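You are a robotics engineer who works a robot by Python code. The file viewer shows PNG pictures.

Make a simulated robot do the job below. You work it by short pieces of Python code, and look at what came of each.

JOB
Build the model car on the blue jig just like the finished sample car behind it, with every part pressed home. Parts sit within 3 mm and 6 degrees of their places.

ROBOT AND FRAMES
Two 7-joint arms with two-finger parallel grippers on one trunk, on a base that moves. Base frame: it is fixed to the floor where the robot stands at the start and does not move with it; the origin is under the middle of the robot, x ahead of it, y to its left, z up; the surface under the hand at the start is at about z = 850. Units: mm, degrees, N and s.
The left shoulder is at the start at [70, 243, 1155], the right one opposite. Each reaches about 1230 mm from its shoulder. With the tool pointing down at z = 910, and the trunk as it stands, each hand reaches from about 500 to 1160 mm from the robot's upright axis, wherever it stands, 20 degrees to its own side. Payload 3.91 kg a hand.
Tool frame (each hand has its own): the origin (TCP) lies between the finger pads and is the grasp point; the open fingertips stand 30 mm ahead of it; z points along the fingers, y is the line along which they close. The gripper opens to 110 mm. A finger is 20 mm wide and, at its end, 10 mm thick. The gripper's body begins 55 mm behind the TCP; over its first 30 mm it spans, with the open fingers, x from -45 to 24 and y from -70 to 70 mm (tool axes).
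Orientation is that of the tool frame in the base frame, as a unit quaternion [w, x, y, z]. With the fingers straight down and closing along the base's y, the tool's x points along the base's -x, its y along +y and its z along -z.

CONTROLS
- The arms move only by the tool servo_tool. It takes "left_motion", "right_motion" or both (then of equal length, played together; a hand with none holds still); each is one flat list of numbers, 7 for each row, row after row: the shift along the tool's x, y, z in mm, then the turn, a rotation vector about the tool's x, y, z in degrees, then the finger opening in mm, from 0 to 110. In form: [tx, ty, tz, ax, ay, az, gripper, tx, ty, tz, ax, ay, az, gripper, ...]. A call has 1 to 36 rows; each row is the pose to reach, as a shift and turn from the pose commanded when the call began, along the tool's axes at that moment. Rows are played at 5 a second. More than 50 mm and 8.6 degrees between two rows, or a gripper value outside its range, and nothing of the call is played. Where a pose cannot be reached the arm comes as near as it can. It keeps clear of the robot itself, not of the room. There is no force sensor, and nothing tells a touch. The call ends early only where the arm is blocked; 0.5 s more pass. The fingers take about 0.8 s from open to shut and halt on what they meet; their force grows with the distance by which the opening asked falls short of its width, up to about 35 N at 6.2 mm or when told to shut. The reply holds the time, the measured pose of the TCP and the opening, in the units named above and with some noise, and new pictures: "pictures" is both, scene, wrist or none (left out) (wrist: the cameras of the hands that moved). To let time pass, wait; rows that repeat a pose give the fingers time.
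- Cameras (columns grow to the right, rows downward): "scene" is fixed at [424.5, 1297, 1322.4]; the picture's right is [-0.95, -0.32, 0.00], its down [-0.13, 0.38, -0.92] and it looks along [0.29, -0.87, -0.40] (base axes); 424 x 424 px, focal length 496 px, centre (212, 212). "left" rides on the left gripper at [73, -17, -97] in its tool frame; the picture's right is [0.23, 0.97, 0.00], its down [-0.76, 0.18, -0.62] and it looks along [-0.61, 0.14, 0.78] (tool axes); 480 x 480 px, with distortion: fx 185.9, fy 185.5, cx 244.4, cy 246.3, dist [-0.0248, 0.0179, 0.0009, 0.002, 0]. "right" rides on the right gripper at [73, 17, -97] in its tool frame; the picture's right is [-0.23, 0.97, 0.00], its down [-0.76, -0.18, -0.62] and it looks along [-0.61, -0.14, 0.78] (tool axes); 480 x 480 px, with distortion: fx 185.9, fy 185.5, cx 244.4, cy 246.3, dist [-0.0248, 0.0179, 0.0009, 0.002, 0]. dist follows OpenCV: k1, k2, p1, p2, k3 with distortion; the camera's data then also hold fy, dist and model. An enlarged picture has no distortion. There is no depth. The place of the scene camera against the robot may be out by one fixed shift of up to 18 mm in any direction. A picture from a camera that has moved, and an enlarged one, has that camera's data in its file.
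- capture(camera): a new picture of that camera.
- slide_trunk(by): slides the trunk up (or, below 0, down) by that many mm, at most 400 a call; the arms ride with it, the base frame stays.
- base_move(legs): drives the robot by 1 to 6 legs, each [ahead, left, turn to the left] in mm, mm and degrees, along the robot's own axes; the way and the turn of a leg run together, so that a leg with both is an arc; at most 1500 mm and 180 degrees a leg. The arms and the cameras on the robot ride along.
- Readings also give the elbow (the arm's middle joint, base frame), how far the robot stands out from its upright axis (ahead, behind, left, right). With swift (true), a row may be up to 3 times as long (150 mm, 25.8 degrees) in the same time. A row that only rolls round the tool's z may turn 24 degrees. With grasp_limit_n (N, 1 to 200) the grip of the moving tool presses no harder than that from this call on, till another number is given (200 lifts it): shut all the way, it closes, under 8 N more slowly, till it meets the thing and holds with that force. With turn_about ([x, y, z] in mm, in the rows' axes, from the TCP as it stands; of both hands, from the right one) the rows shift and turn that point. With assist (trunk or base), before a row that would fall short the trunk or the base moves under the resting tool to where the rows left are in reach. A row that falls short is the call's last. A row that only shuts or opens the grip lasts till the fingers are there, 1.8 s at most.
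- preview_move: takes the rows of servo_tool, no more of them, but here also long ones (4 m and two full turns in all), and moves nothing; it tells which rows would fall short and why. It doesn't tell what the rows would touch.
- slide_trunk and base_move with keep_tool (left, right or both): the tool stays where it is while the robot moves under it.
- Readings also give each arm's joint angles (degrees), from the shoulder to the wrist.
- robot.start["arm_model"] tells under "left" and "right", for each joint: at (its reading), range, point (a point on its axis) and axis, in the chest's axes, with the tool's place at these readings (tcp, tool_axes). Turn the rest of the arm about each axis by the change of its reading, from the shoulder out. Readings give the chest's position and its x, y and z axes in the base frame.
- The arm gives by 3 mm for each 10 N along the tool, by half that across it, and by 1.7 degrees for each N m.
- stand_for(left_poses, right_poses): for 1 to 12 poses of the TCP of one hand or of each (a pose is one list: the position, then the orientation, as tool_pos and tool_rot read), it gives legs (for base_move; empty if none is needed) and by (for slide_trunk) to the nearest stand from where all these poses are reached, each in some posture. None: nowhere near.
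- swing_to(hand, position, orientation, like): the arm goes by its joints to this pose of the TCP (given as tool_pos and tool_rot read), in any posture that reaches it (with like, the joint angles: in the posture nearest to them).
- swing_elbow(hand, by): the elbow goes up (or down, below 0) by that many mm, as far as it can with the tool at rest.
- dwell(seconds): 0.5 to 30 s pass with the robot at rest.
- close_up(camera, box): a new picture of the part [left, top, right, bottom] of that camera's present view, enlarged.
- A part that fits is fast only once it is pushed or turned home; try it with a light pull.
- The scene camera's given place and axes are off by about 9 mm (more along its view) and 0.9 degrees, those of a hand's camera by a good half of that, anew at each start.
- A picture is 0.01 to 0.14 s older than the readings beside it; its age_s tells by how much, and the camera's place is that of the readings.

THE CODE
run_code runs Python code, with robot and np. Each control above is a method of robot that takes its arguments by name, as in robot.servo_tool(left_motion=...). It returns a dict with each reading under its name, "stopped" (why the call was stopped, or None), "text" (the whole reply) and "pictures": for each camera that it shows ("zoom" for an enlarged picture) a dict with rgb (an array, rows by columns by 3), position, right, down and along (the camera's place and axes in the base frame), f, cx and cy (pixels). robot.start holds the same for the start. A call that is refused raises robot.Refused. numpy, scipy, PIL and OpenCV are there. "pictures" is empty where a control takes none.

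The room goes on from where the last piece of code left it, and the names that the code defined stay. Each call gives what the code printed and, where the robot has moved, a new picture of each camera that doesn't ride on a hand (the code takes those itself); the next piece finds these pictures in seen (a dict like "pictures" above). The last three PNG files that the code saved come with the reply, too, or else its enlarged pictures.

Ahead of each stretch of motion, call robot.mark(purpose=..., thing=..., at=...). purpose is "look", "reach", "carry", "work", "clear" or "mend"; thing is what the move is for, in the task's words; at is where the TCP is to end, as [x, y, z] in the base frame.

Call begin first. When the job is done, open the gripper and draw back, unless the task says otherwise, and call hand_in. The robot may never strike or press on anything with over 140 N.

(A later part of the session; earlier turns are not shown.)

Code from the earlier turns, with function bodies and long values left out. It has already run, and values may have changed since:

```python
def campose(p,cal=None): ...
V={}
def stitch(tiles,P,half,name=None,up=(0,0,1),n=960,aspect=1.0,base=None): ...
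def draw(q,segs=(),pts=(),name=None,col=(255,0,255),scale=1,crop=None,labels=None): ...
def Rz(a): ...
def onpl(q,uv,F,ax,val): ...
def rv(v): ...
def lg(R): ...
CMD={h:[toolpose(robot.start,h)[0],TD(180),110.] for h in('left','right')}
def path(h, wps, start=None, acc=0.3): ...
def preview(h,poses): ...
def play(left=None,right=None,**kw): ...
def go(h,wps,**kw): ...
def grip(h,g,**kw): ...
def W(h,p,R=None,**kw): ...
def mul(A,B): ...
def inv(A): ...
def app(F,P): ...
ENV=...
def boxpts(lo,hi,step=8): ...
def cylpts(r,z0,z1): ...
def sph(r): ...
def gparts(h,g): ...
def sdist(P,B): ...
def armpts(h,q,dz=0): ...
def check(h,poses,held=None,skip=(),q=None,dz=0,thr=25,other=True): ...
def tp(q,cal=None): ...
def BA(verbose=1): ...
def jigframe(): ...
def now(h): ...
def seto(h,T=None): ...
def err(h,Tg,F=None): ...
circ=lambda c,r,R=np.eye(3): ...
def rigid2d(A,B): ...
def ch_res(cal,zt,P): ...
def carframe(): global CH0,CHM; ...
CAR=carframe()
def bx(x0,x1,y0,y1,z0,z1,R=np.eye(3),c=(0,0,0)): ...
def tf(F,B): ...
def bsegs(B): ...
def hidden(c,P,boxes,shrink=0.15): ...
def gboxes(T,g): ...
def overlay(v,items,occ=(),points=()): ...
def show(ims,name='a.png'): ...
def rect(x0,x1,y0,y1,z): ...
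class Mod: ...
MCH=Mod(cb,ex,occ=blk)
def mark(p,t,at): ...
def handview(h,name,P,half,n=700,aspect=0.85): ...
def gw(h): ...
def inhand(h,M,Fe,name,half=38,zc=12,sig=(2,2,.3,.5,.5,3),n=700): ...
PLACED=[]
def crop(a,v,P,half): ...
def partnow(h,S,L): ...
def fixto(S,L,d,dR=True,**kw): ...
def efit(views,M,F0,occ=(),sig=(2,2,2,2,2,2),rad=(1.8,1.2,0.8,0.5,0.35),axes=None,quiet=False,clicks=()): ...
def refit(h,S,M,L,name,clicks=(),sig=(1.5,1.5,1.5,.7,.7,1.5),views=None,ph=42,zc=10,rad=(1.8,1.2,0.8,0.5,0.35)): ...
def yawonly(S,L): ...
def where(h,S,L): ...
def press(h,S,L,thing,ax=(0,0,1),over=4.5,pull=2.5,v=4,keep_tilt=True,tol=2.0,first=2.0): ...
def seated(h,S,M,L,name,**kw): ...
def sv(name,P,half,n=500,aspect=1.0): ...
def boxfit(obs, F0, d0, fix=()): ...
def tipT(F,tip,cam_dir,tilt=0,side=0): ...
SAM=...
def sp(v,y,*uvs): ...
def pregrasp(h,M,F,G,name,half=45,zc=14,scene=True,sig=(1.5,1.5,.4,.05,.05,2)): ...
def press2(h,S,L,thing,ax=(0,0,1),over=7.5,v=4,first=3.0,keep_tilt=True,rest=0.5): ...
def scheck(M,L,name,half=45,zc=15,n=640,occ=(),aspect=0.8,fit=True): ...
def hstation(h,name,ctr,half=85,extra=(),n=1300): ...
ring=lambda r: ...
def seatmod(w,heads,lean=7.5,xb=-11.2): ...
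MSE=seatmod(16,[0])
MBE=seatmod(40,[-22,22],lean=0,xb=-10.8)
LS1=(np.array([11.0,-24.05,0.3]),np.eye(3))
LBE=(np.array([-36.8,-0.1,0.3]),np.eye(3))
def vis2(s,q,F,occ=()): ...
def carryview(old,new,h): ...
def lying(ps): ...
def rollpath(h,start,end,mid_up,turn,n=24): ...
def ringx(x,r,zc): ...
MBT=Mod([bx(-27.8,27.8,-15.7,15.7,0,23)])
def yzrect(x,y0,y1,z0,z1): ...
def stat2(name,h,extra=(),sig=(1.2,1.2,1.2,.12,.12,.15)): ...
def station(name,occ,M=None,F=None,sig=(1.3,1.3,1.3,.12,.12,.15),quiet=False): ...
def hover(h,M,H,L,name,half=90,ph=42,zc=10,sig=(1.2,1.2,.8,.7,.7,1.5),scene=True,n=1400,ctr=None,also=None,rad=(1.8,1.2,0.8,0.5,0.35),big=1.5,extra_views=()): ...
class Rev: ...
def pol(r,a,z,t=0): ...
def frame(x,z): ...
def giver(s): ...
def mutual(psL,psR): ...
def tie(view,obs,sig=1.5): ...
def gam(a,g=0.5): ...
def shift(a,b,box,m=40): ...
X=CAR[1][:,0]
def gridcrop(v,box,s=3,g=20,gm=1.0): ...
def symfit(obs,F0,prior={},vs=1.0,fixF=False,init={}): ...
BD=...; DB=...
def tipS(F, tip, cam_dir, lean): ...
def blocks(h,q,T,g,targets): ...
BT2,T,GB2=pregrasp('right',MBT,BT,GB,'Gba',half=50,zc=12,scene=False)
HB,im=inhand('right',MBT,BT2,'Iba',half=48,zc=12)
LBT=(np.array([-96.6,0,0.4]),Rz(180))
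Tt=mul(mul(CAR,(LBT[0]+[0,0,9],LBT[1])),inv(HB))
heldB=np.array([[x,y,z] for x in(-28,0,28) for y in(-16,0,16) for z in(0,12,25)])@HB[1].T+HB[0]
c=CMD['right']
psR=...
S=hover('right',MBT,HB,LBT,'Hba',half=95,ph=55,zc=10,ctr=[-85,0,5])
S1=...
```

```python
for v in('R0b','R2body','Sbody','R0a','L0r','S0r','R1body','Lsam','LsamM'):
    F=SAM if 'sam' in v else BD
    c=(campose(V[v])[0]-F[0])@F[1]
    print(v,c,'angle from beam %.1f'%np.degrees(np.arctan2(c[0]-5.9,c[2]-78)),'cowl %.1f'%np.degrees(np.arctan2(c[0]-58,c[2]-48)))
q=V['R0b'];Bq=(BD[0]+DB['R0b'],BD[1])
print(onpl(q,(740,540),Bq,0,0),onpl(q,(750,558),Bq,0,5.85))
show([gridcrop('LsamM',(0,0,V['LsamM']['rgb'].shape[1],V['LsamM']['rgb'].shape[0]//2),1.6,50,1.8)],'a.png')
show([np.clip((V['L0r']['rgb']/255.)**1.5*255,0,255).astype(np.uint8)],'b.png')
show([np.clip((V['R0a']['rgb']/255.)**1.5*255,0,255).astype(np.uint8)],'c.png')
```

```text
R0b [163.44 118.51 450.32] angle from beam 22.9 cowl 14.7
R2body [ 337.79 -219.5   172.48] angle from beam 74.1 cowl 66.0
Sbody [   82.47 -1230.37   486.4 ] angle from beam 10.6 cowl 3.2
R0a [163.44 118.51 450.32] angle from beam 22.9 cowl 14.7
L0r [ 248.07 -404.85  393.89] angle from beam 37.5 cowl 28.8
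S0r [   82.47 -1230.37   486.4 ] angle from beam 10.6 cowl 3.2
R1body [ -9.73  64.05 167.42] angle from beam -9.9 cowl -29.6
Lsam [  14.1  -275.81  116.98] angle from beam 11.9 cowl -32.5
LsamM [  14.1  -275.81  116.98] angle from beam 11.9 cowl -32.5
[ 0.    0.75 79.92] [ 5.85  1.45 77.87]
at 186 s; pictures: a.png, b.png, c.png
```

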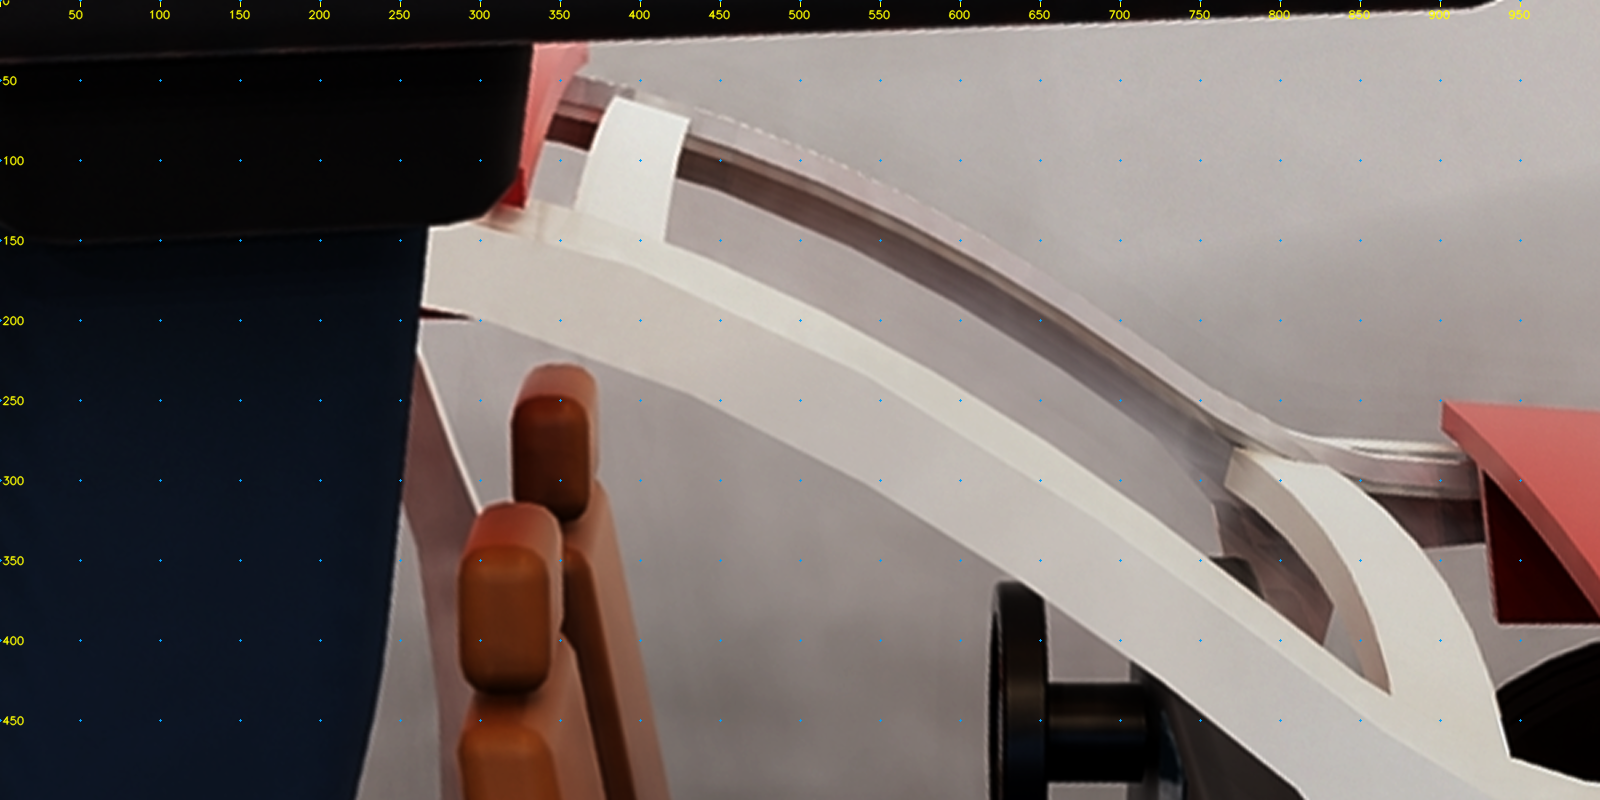

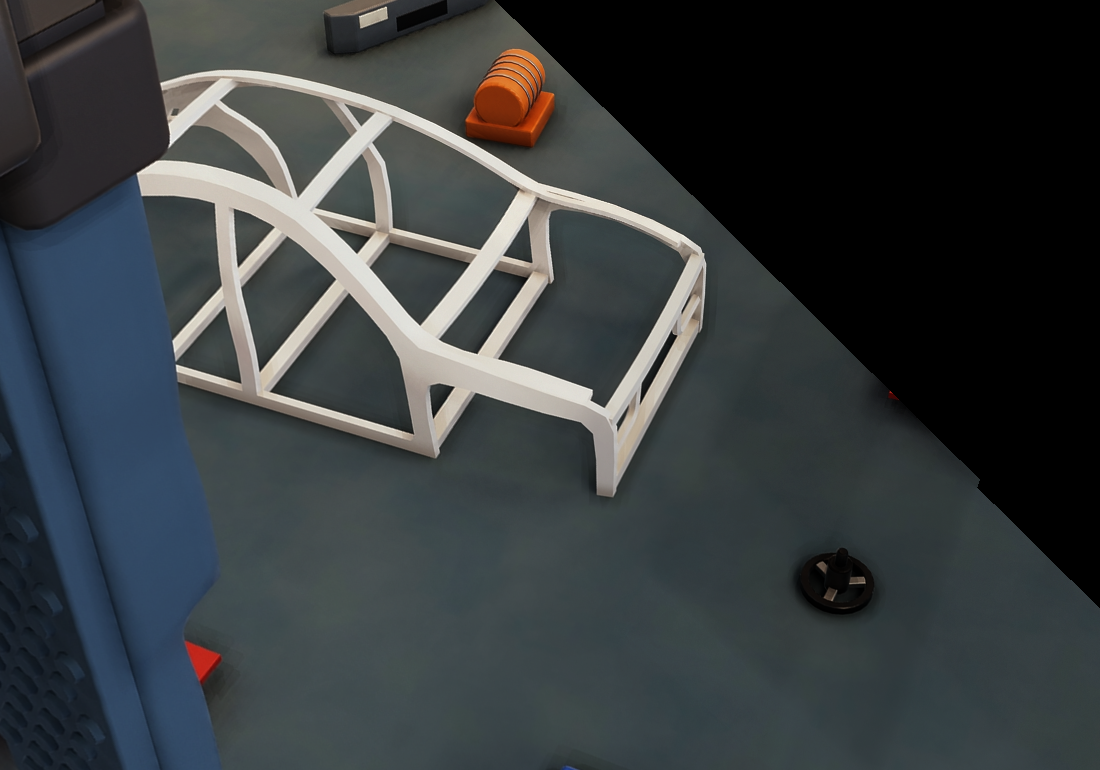

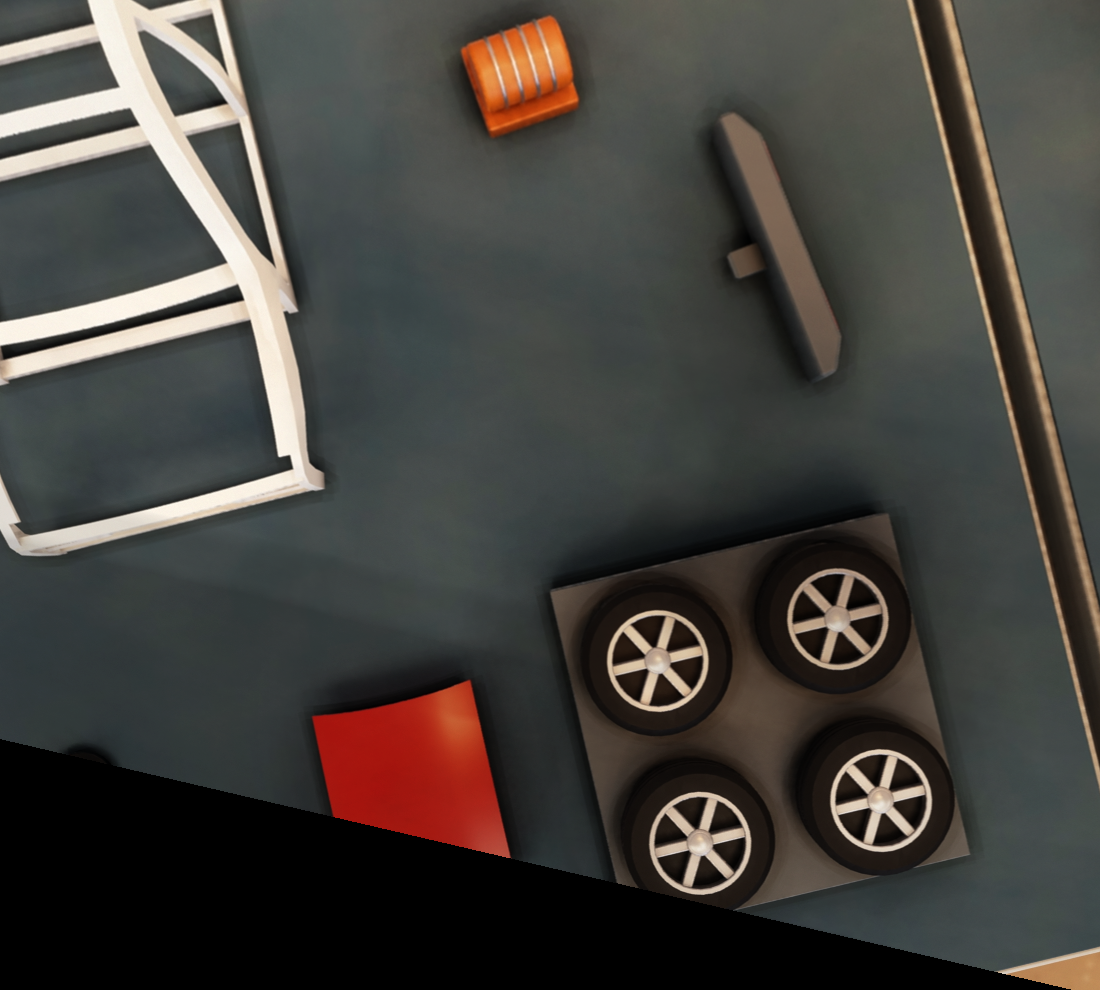

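```python
print([(np.round(c,1),np.round(h,1)) for c,R,h in MSE.at(LS1)]);print([(np.round(c,1),np.round(h,1)) for c,R,h in MBE.at(LBE)]);print([(np.round(c,1),np.round(h,1)) for c,R,h in MCH.at((np.zeros(3),np.eye(3)))])
```

```text
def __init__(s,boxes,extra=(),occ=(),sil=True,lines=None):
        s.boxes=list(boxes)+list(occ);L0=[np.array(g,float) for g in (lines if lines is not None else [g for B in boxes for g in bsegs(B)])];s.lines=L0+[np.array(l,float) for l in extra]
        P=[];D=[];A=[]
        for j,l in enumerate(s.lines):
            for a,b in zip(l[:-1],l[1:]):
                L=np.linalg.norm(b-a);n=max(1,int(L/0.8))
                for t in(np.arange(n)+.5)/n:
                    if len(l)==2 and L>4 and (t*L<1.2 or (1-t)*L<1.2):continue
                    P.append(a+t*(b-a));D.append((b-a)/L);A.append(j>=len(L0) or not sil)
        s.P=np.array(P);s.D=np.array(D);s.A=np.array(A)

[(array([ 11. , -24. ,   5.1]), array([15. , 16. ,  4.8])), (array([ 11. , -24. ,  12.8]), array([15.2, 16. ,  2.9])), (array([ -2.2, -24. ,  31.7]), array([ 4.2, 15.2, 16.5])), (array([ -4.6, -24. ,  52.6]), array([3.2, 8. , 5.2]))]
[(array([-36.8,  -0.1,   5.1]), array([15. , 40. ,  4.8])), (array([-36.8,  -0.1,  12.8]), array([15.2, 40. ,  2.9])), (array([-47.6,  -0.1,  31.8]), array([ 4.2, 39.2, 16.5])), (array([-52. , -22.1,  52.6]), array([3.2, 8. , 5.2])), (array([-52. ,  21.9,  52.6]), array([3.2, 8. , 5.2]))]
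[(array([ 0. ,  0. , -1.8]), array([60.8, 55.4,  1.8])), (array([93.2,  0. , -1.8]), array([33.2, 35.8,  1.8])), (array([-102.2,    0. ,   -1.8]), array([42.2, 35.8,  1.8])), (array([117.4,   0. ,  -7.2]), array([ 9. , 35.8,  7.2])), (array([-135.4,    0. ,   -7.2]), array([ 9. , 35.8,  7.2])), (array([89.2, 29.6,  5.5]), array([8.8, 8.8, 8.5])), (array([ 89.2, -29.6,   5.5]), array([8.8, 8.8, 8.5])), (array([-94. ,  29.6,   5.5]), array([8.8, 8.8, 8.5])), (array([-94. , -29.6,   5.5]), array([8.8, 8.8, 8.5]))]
at 186 s; pictures: none, as the robot has not moved
```

```python
for c_,R_,h_ in MBE.at(LBE)+MSE.at(LS1):
    C=np.array([c_+R_@(h_*[a,0,b]) for a in(-1,1) for b in(-1,1)]);print(np.round(C[:,[0,2]],1).tolist())
handview('right','t0',app(CAR,[-45,-20,30]),55,n=1000,aspect=0.9)
show([gam(overlay('t0',[(MBE,mul(CAR,LBE))],gboxes(now('right'),gw('right'))),0.7)],'a.png')
show([gam(overlay('Rda',[(MBE,mul(CAR,LBE)),(MSE,mul(CAR,LS1))],[]),0.7)],'b.png')
show([gam(overlay('Cbe',[(MBE,mul(CAR,LBE))],[]),0.7)],'c.png')
```

```text
[[-51.8, 0.3], [-51.8, 9.9], [-21.8, 0.3], [-21.8, 9.9]]
[[-52.0, 9.9], [-52.0, 15.6], [-21.6, 9.9], [-21.6, 15.6]]
[[-51.8, 15.3], [-51.8, 48.3], [-43.4, 15.3], [-43.4, 48.3]]
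[[-55.2, 47.3], [-55.2, 57.8], [-48.8, 47.3], [-48.8, 57.8]]
[[-55.2, 47.3], [-55.2, 57.8], [-48.8, 47.3], [-48.8, 57.8]]
[[-4.0, 0.3], [-4.0, 9.9], [26.0, 0.3], [26.0, 9.9]]
[[-4.2, 9.9], [-4.2, 15.6], [26.2, 9.9], [26.2, 15.6]]
[[-4.2, 14.8], [-8.5, 47.5], [4.1, 15.9], [-0.2, 48.6]]
[[-7.8, 47.3], [-7.8, 57.8], [-1.4, 47.3], [-1.4, 57.8]]
at 186 s; pictures: a.png, b.png, c.png
```

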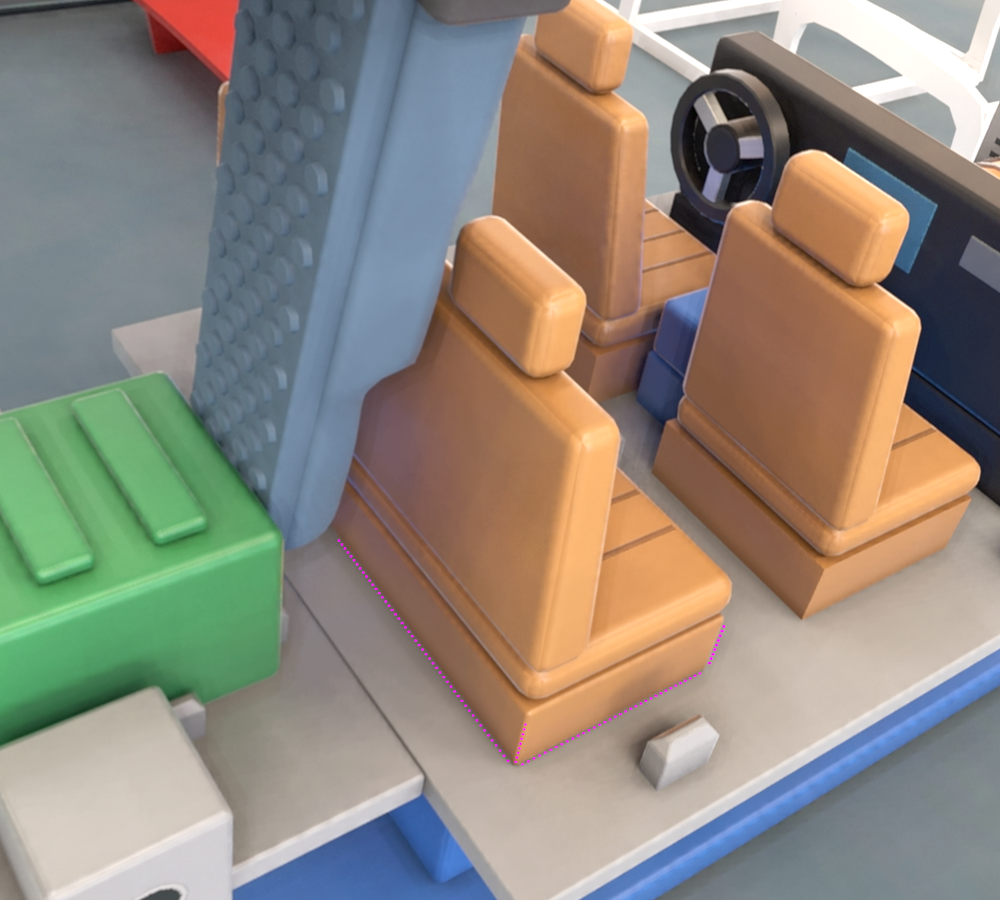

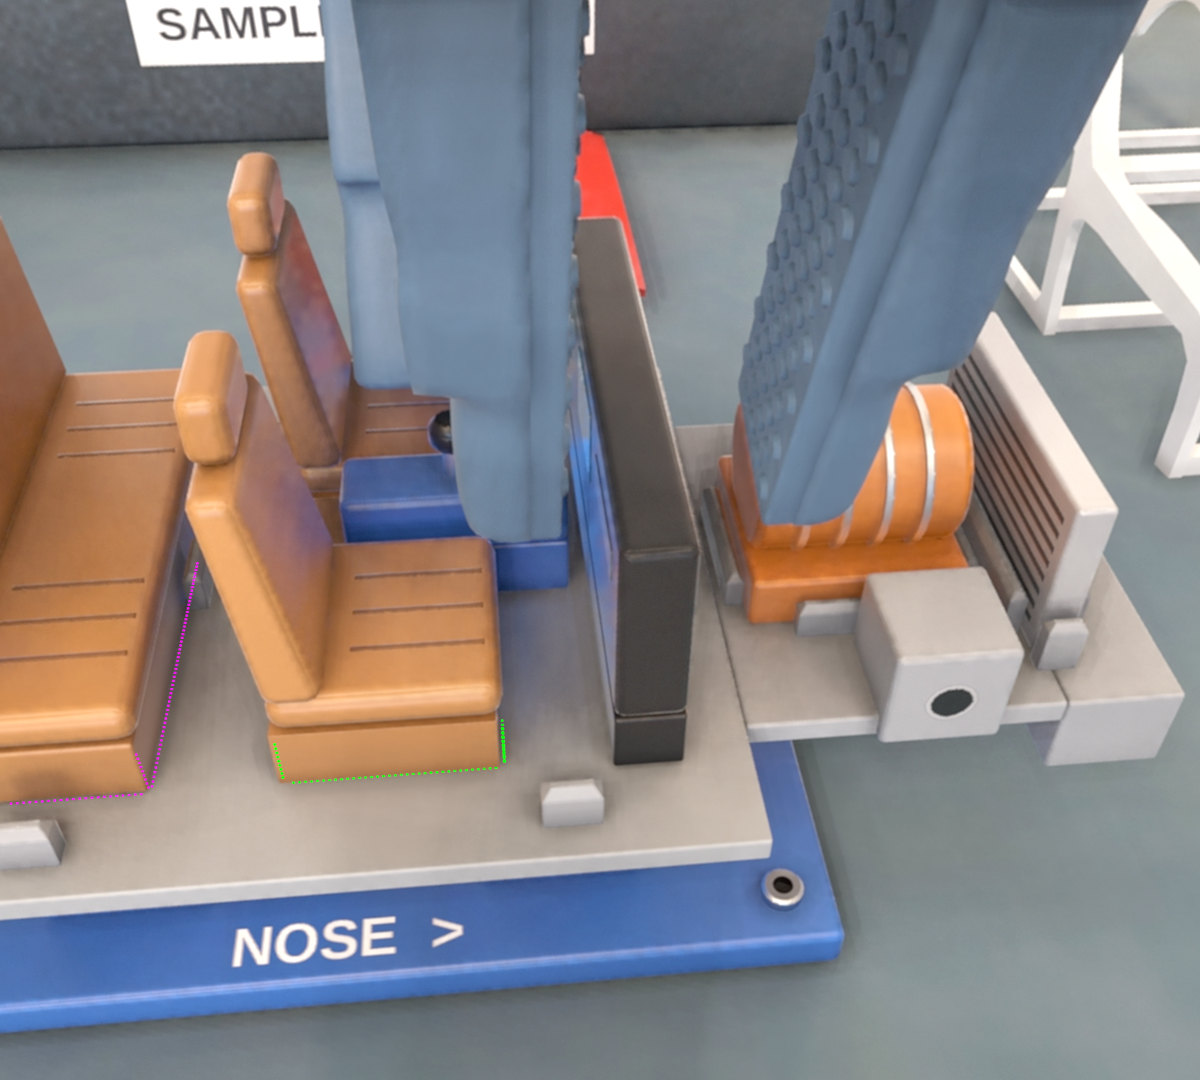

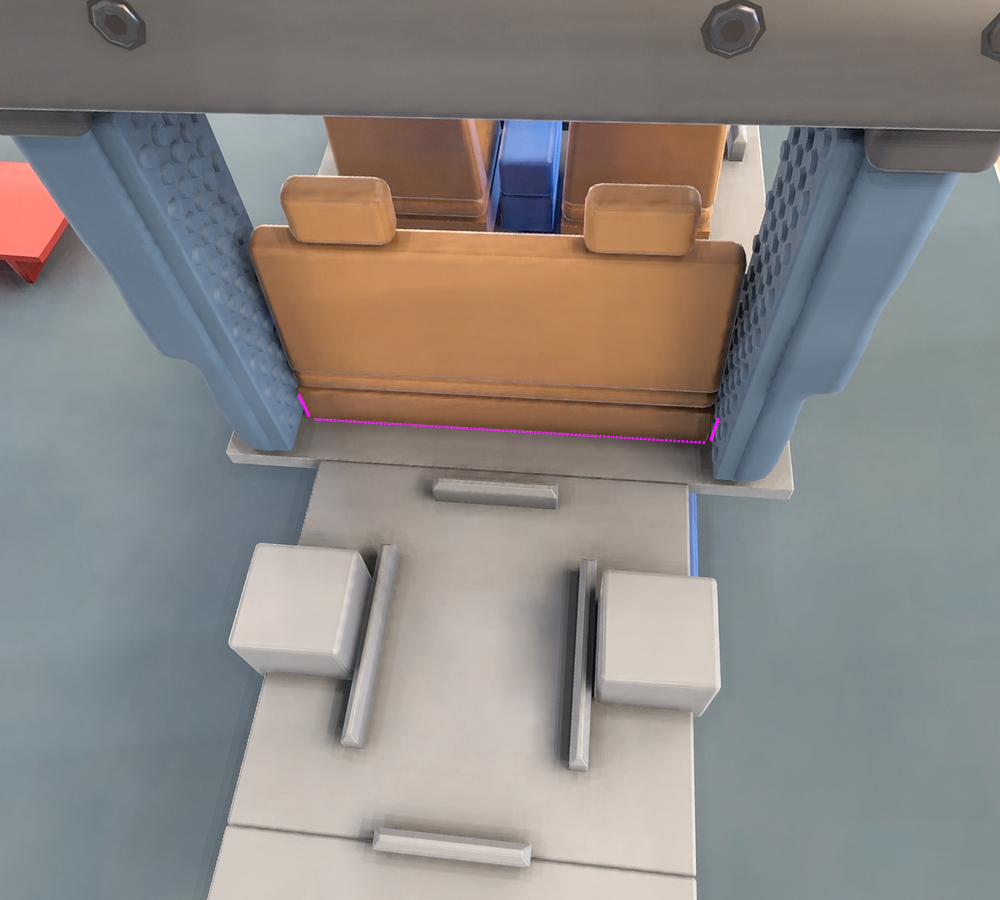

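```python
PLACED.append((MBT,LBT))
def addenv(n,box,F=CAR):ENV[n]=tf(F,box)
addenv('batP',bx(-124.6,-68.6,-16,16,0,25.5));addenv('swP',bx(29,41,12,37,18,43))
ENV['body']=tf(BD,bx(-145,126,-56,56,0.6,52));ENV['bodyT']=tf(BD,bx(-100,45,-45,45,50,82))
GY=tipS(BD,[-1.9,0,65.1],-90,-19.5)
c=CMD['right']
pre=[(c[0]-X*0.8,c[1],59)]*3
psR=pre+path('right',[dict(p=c[0]+[0,0,30]-X*2.5,g=59.5,v=14,r=8),dict(p=c[0]+[10,0,105],r=45,g=55),dict(p=[650,250,1070],r=80,g=35,R=rv(0.55*lg(GY[1]@c[1].T))@c[1]),W('right',GY[0]-65*GY[1][:,2],GY[1],g=24,r=30),W('right',GY[0]-24*GY[1][:,2],GY[1],g=24,v=22)],start=pre[-1])
check('right',psR,thr=25);print(preview('right',psR))
print(mul(inv(CAR),S1['T'])[0])
```

```text
right 23 rows; ik err 0.3 q end [  86.   17.  -86.   97. -111.   85.  -24.] {'fing-jigb': (13.1, 2), 'fing-chassis': (-1.0, 0), 'fing-chplate': (3.0, 0), 'fing-beP': (3.7, 0), 'fing-beB': (0.1, 0), 'fing-batP': (0.9, 3), 'fing-bodyT': (-2.1, 22)}
every row is in reach
[-96.28  -4.75  43.85]
at 186 s; pictures: scene
```

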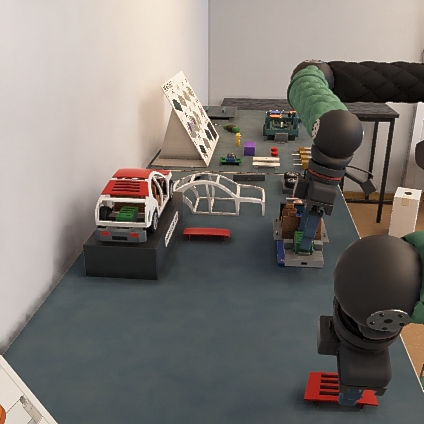

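```python
handview('right','t0',app(CAR,[-52,-20,40]),30,n=900,aspect=1.1)
sv('t1',app(CAR,[-52,-10,38]),45,n=900,aspect=1.1)
segs=[s for B in MBE.at(mul(CAR,LBE)) for s in bsegs(B)]
show([gam(draw(V['t0'],segs),0.7),gam(draw(V['t1'],segs),0.7)])
show([gam(V['t0']['rgb'],0.7),gam(V['t1']['rgb'],0.7)],'b.png')
```

```text
at 186 s; pictures: a.png, b.png
```

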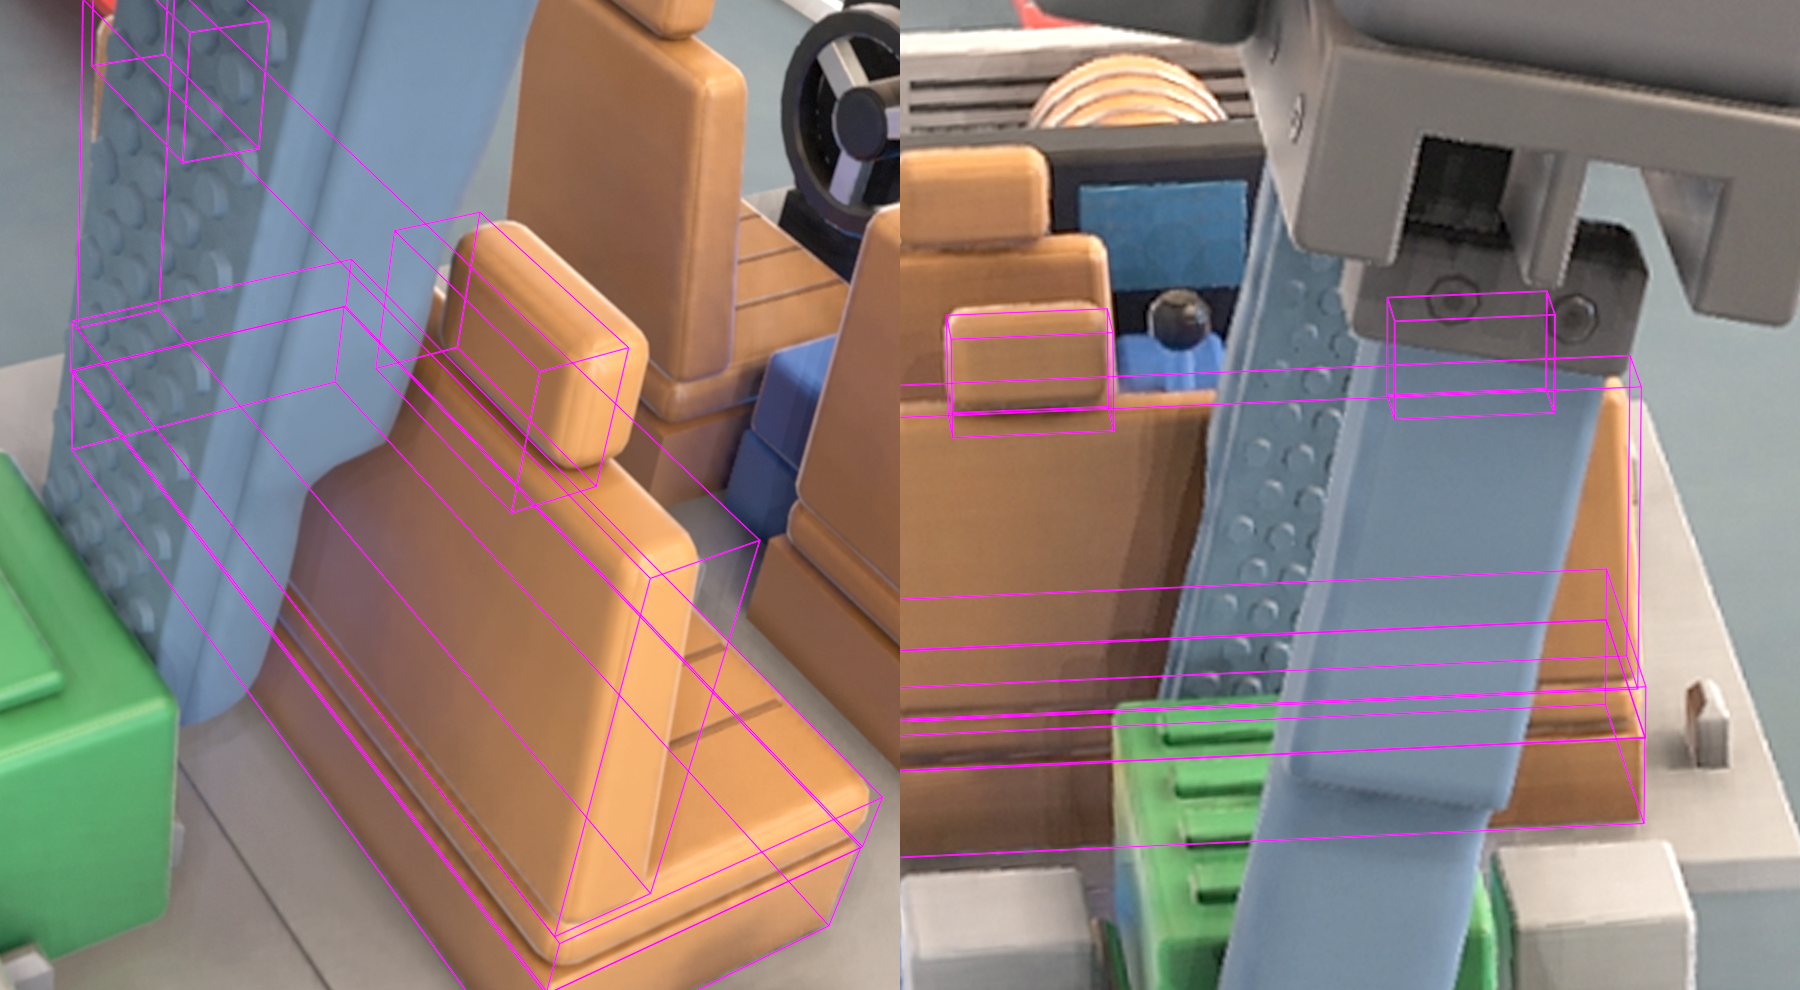

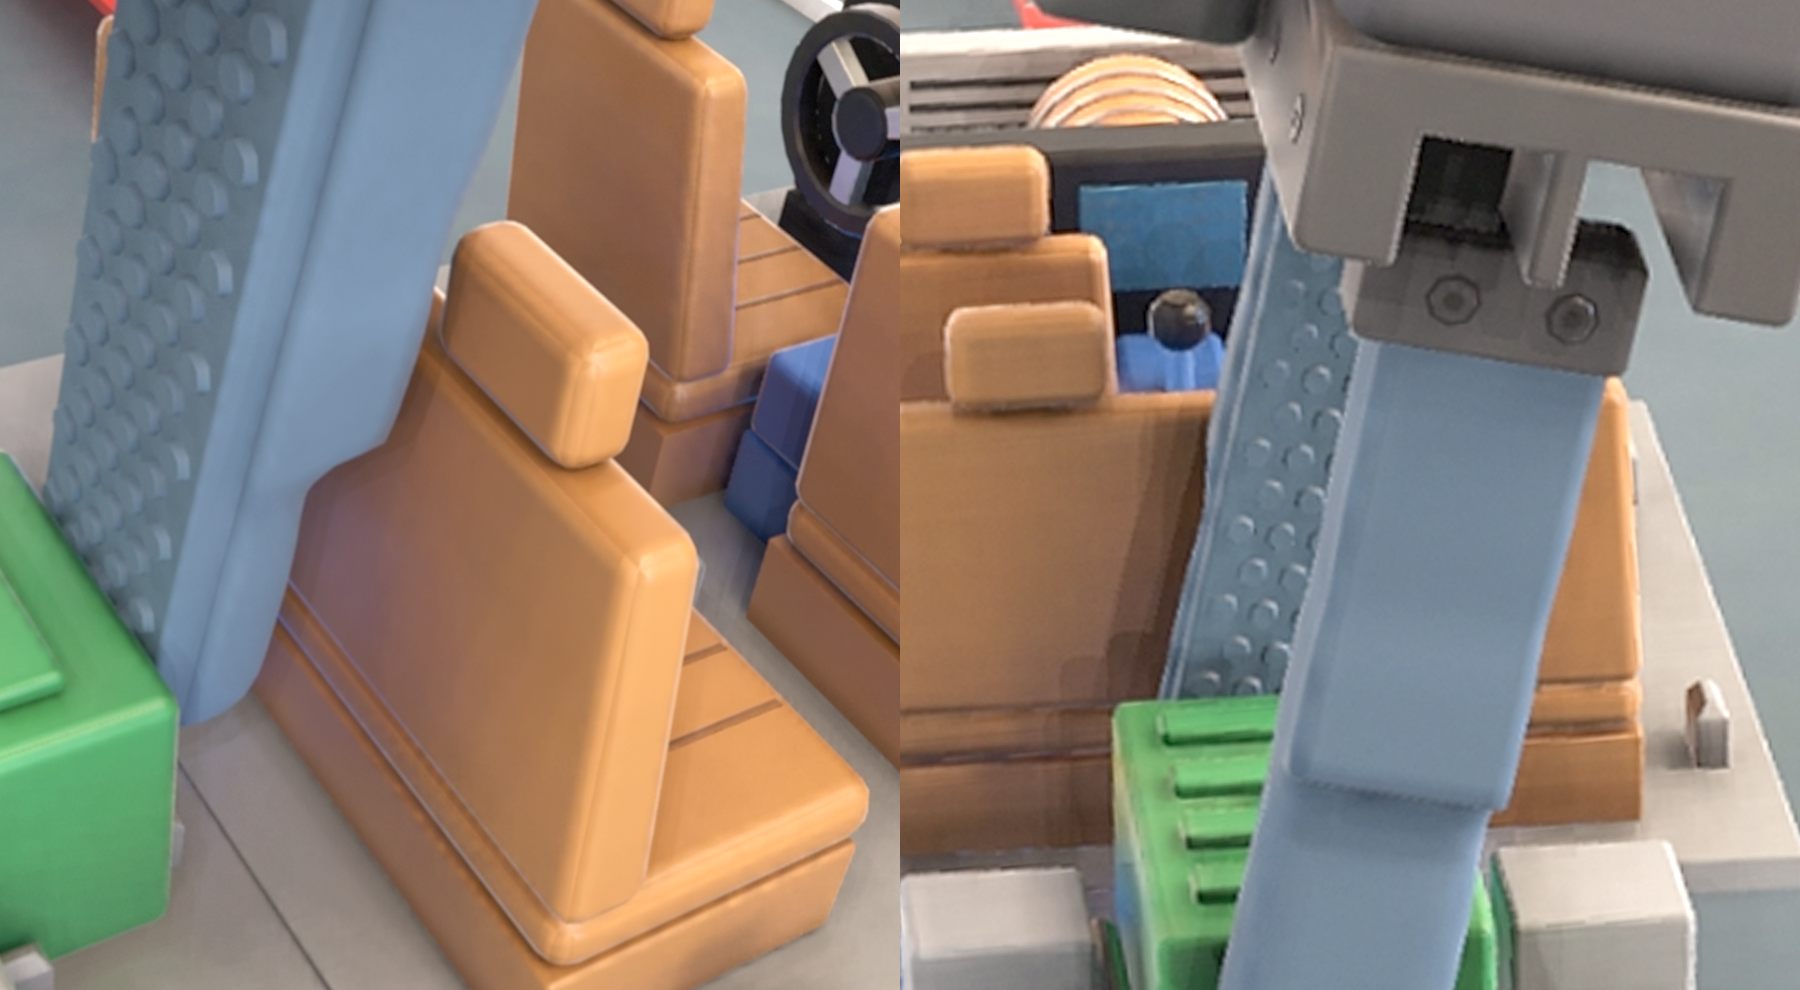

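```python
Pq=app(CAR,[-52,22,45])
ims=[]
for v in('Cbes','Sbe3','Hbas','Hba2s','t1'):
    q=stitch(V[v]['tiles'],Pq,22,n=380,aspect=1.0);ims.append(gam(draw(q,segs),0.7))
show(ims,'a.png')
Pq=app(CAR,[-50,-28,40]);ims=[]
for v in('Hba','Hba2'):
    q=stitch(V[v]['tiles'],Pq,35,n=800,aspect=1.1);ims.append(gam(draw(q,segs),0.7))
show(ims,'b.png')
show([gam(V['Lbe2']['rgb'],0.7),gam(V['Gbes']['rgb'],0.7)],'c.png')
```

```text
at 186 s; pictures: a.png, b.png, c.png
```

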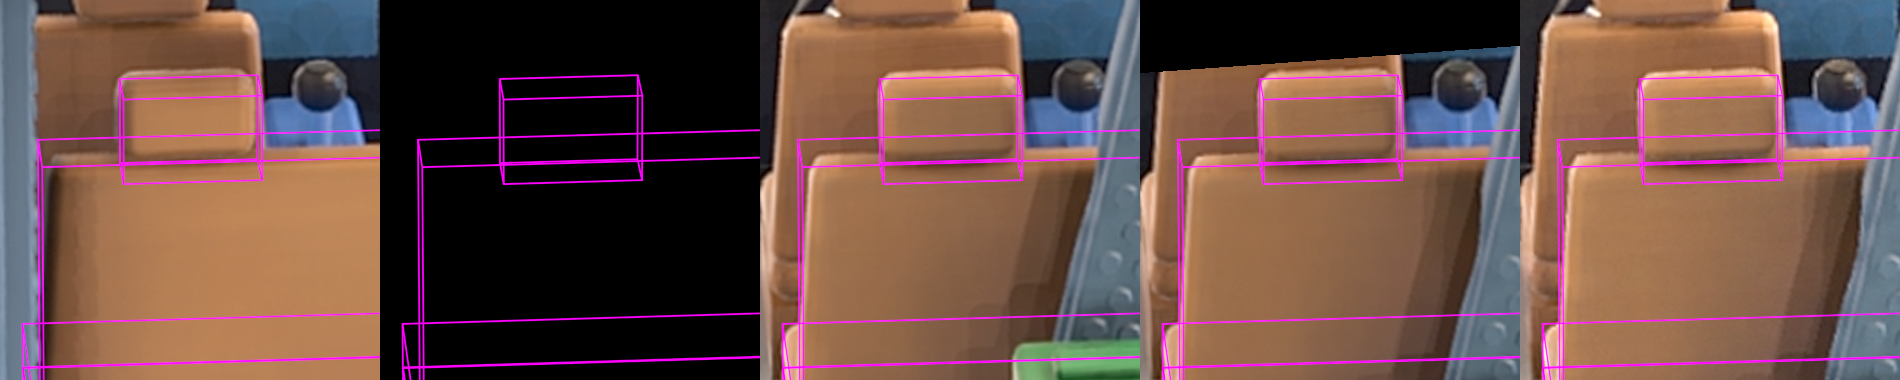

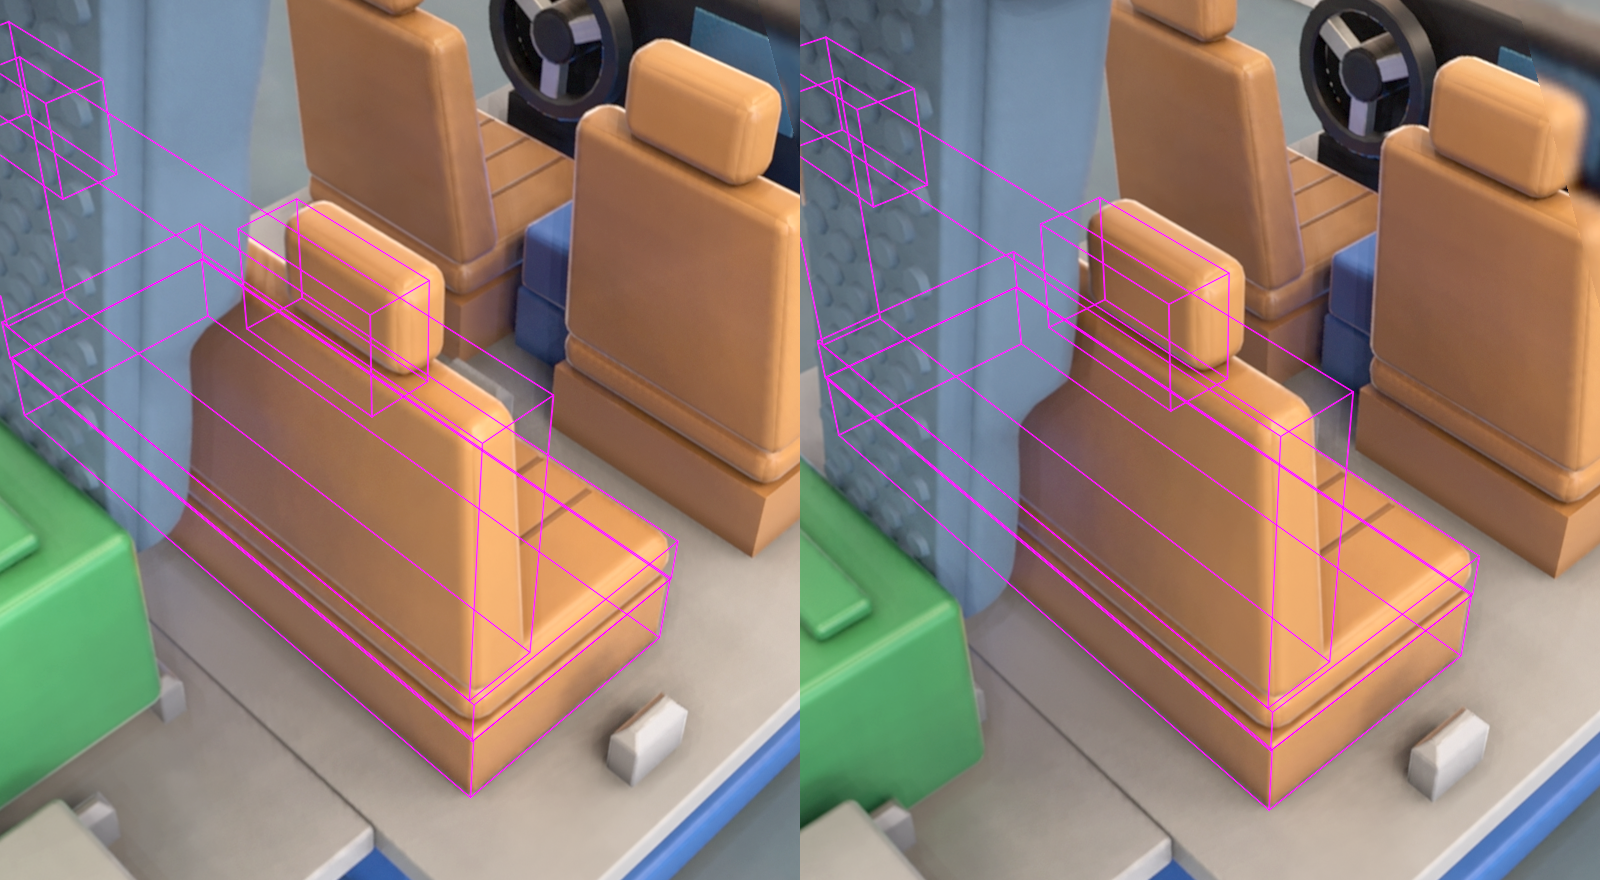

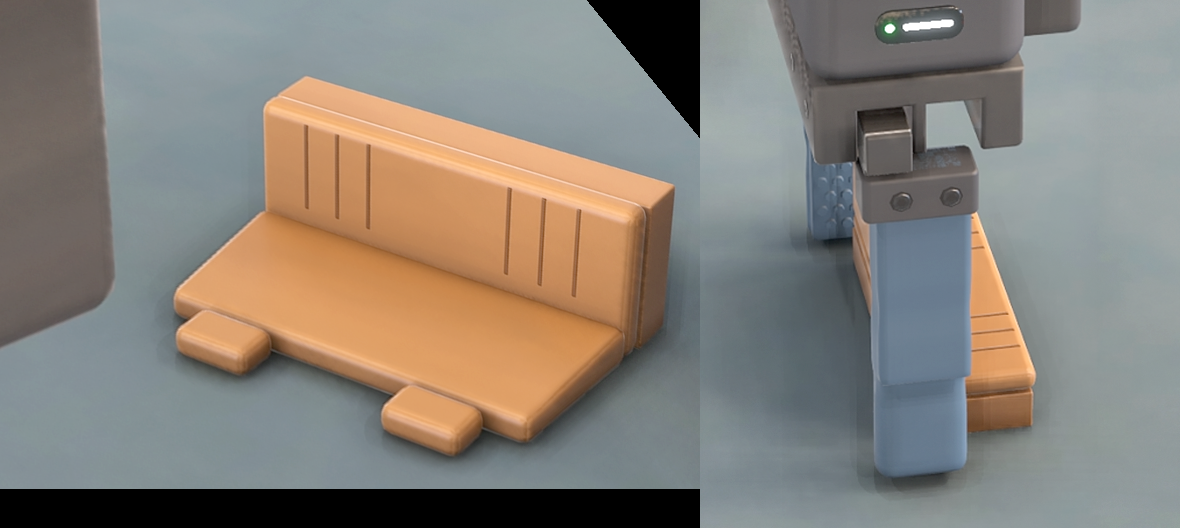

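```python
c=CMD['right']
mark('clear','battery',c[0]+[0,0,60])
grip('right',58.6)
c=CMD['right']
psR=path('right',[dict(p=c[0]+[0,0,4]-X*1.0,v=5,r=2),dict(p=c[0]+[0,0,30]-X*2.0,v=16,r=8),dict(p=c[0]+[10,0,105]-X*2,r=45,g=55),dict(p=[650,250,1070],r=80,g=35,R=rv(0.55*lg(GY[1]@c[1].T))@c[1]),W('right',GY[0]-65*GY[1][:,2],GY[1],g=24,r=30),W('right',GY[0]-24*GY[1][:,2],GY[1],g=24,v=22)])
mark('reach','body cage',GY[0])
play(right=psR)
show([gam(scheck(MBT,LBT,'t0',half=55,zc=15,n=700),0.7)],'b.png')
handview('right','Gbd',app(BD,[0,0,30]),150,n=1900,aspect=0.62)
show([V['Gbd']['rgb']])
```

```text
right t 186.7 pos [519.4 418.  945.9] d [-0.86 -3.36  1.61] drot [ 0.11  0.11 -0.12] grip 58.8 q [90.9, -12.9, -92.5, 94.6, -101.6, 87.8, -84.2] elb [589.3, -84.3, 1162.8]
right t 191.4 pos [777.5 136.5 965.8] d [-0.79 -0.26  2.1 ] drot [-0.33  0.01  0.04] grip 24.3 q [86.3, 17.8, -86.4, 99.1, -111.4, 85.4, -22.5] elb [594.6, -373.6, 1128.5]
efit d [-0.   -0.31  0.23  0.14 -0.    0.  ] sd [0.01 0.13 0.11 0.43 0.01 0.01] n [238] med [0.08]
at 191 s; pictures: scene, b.png, a.png
```

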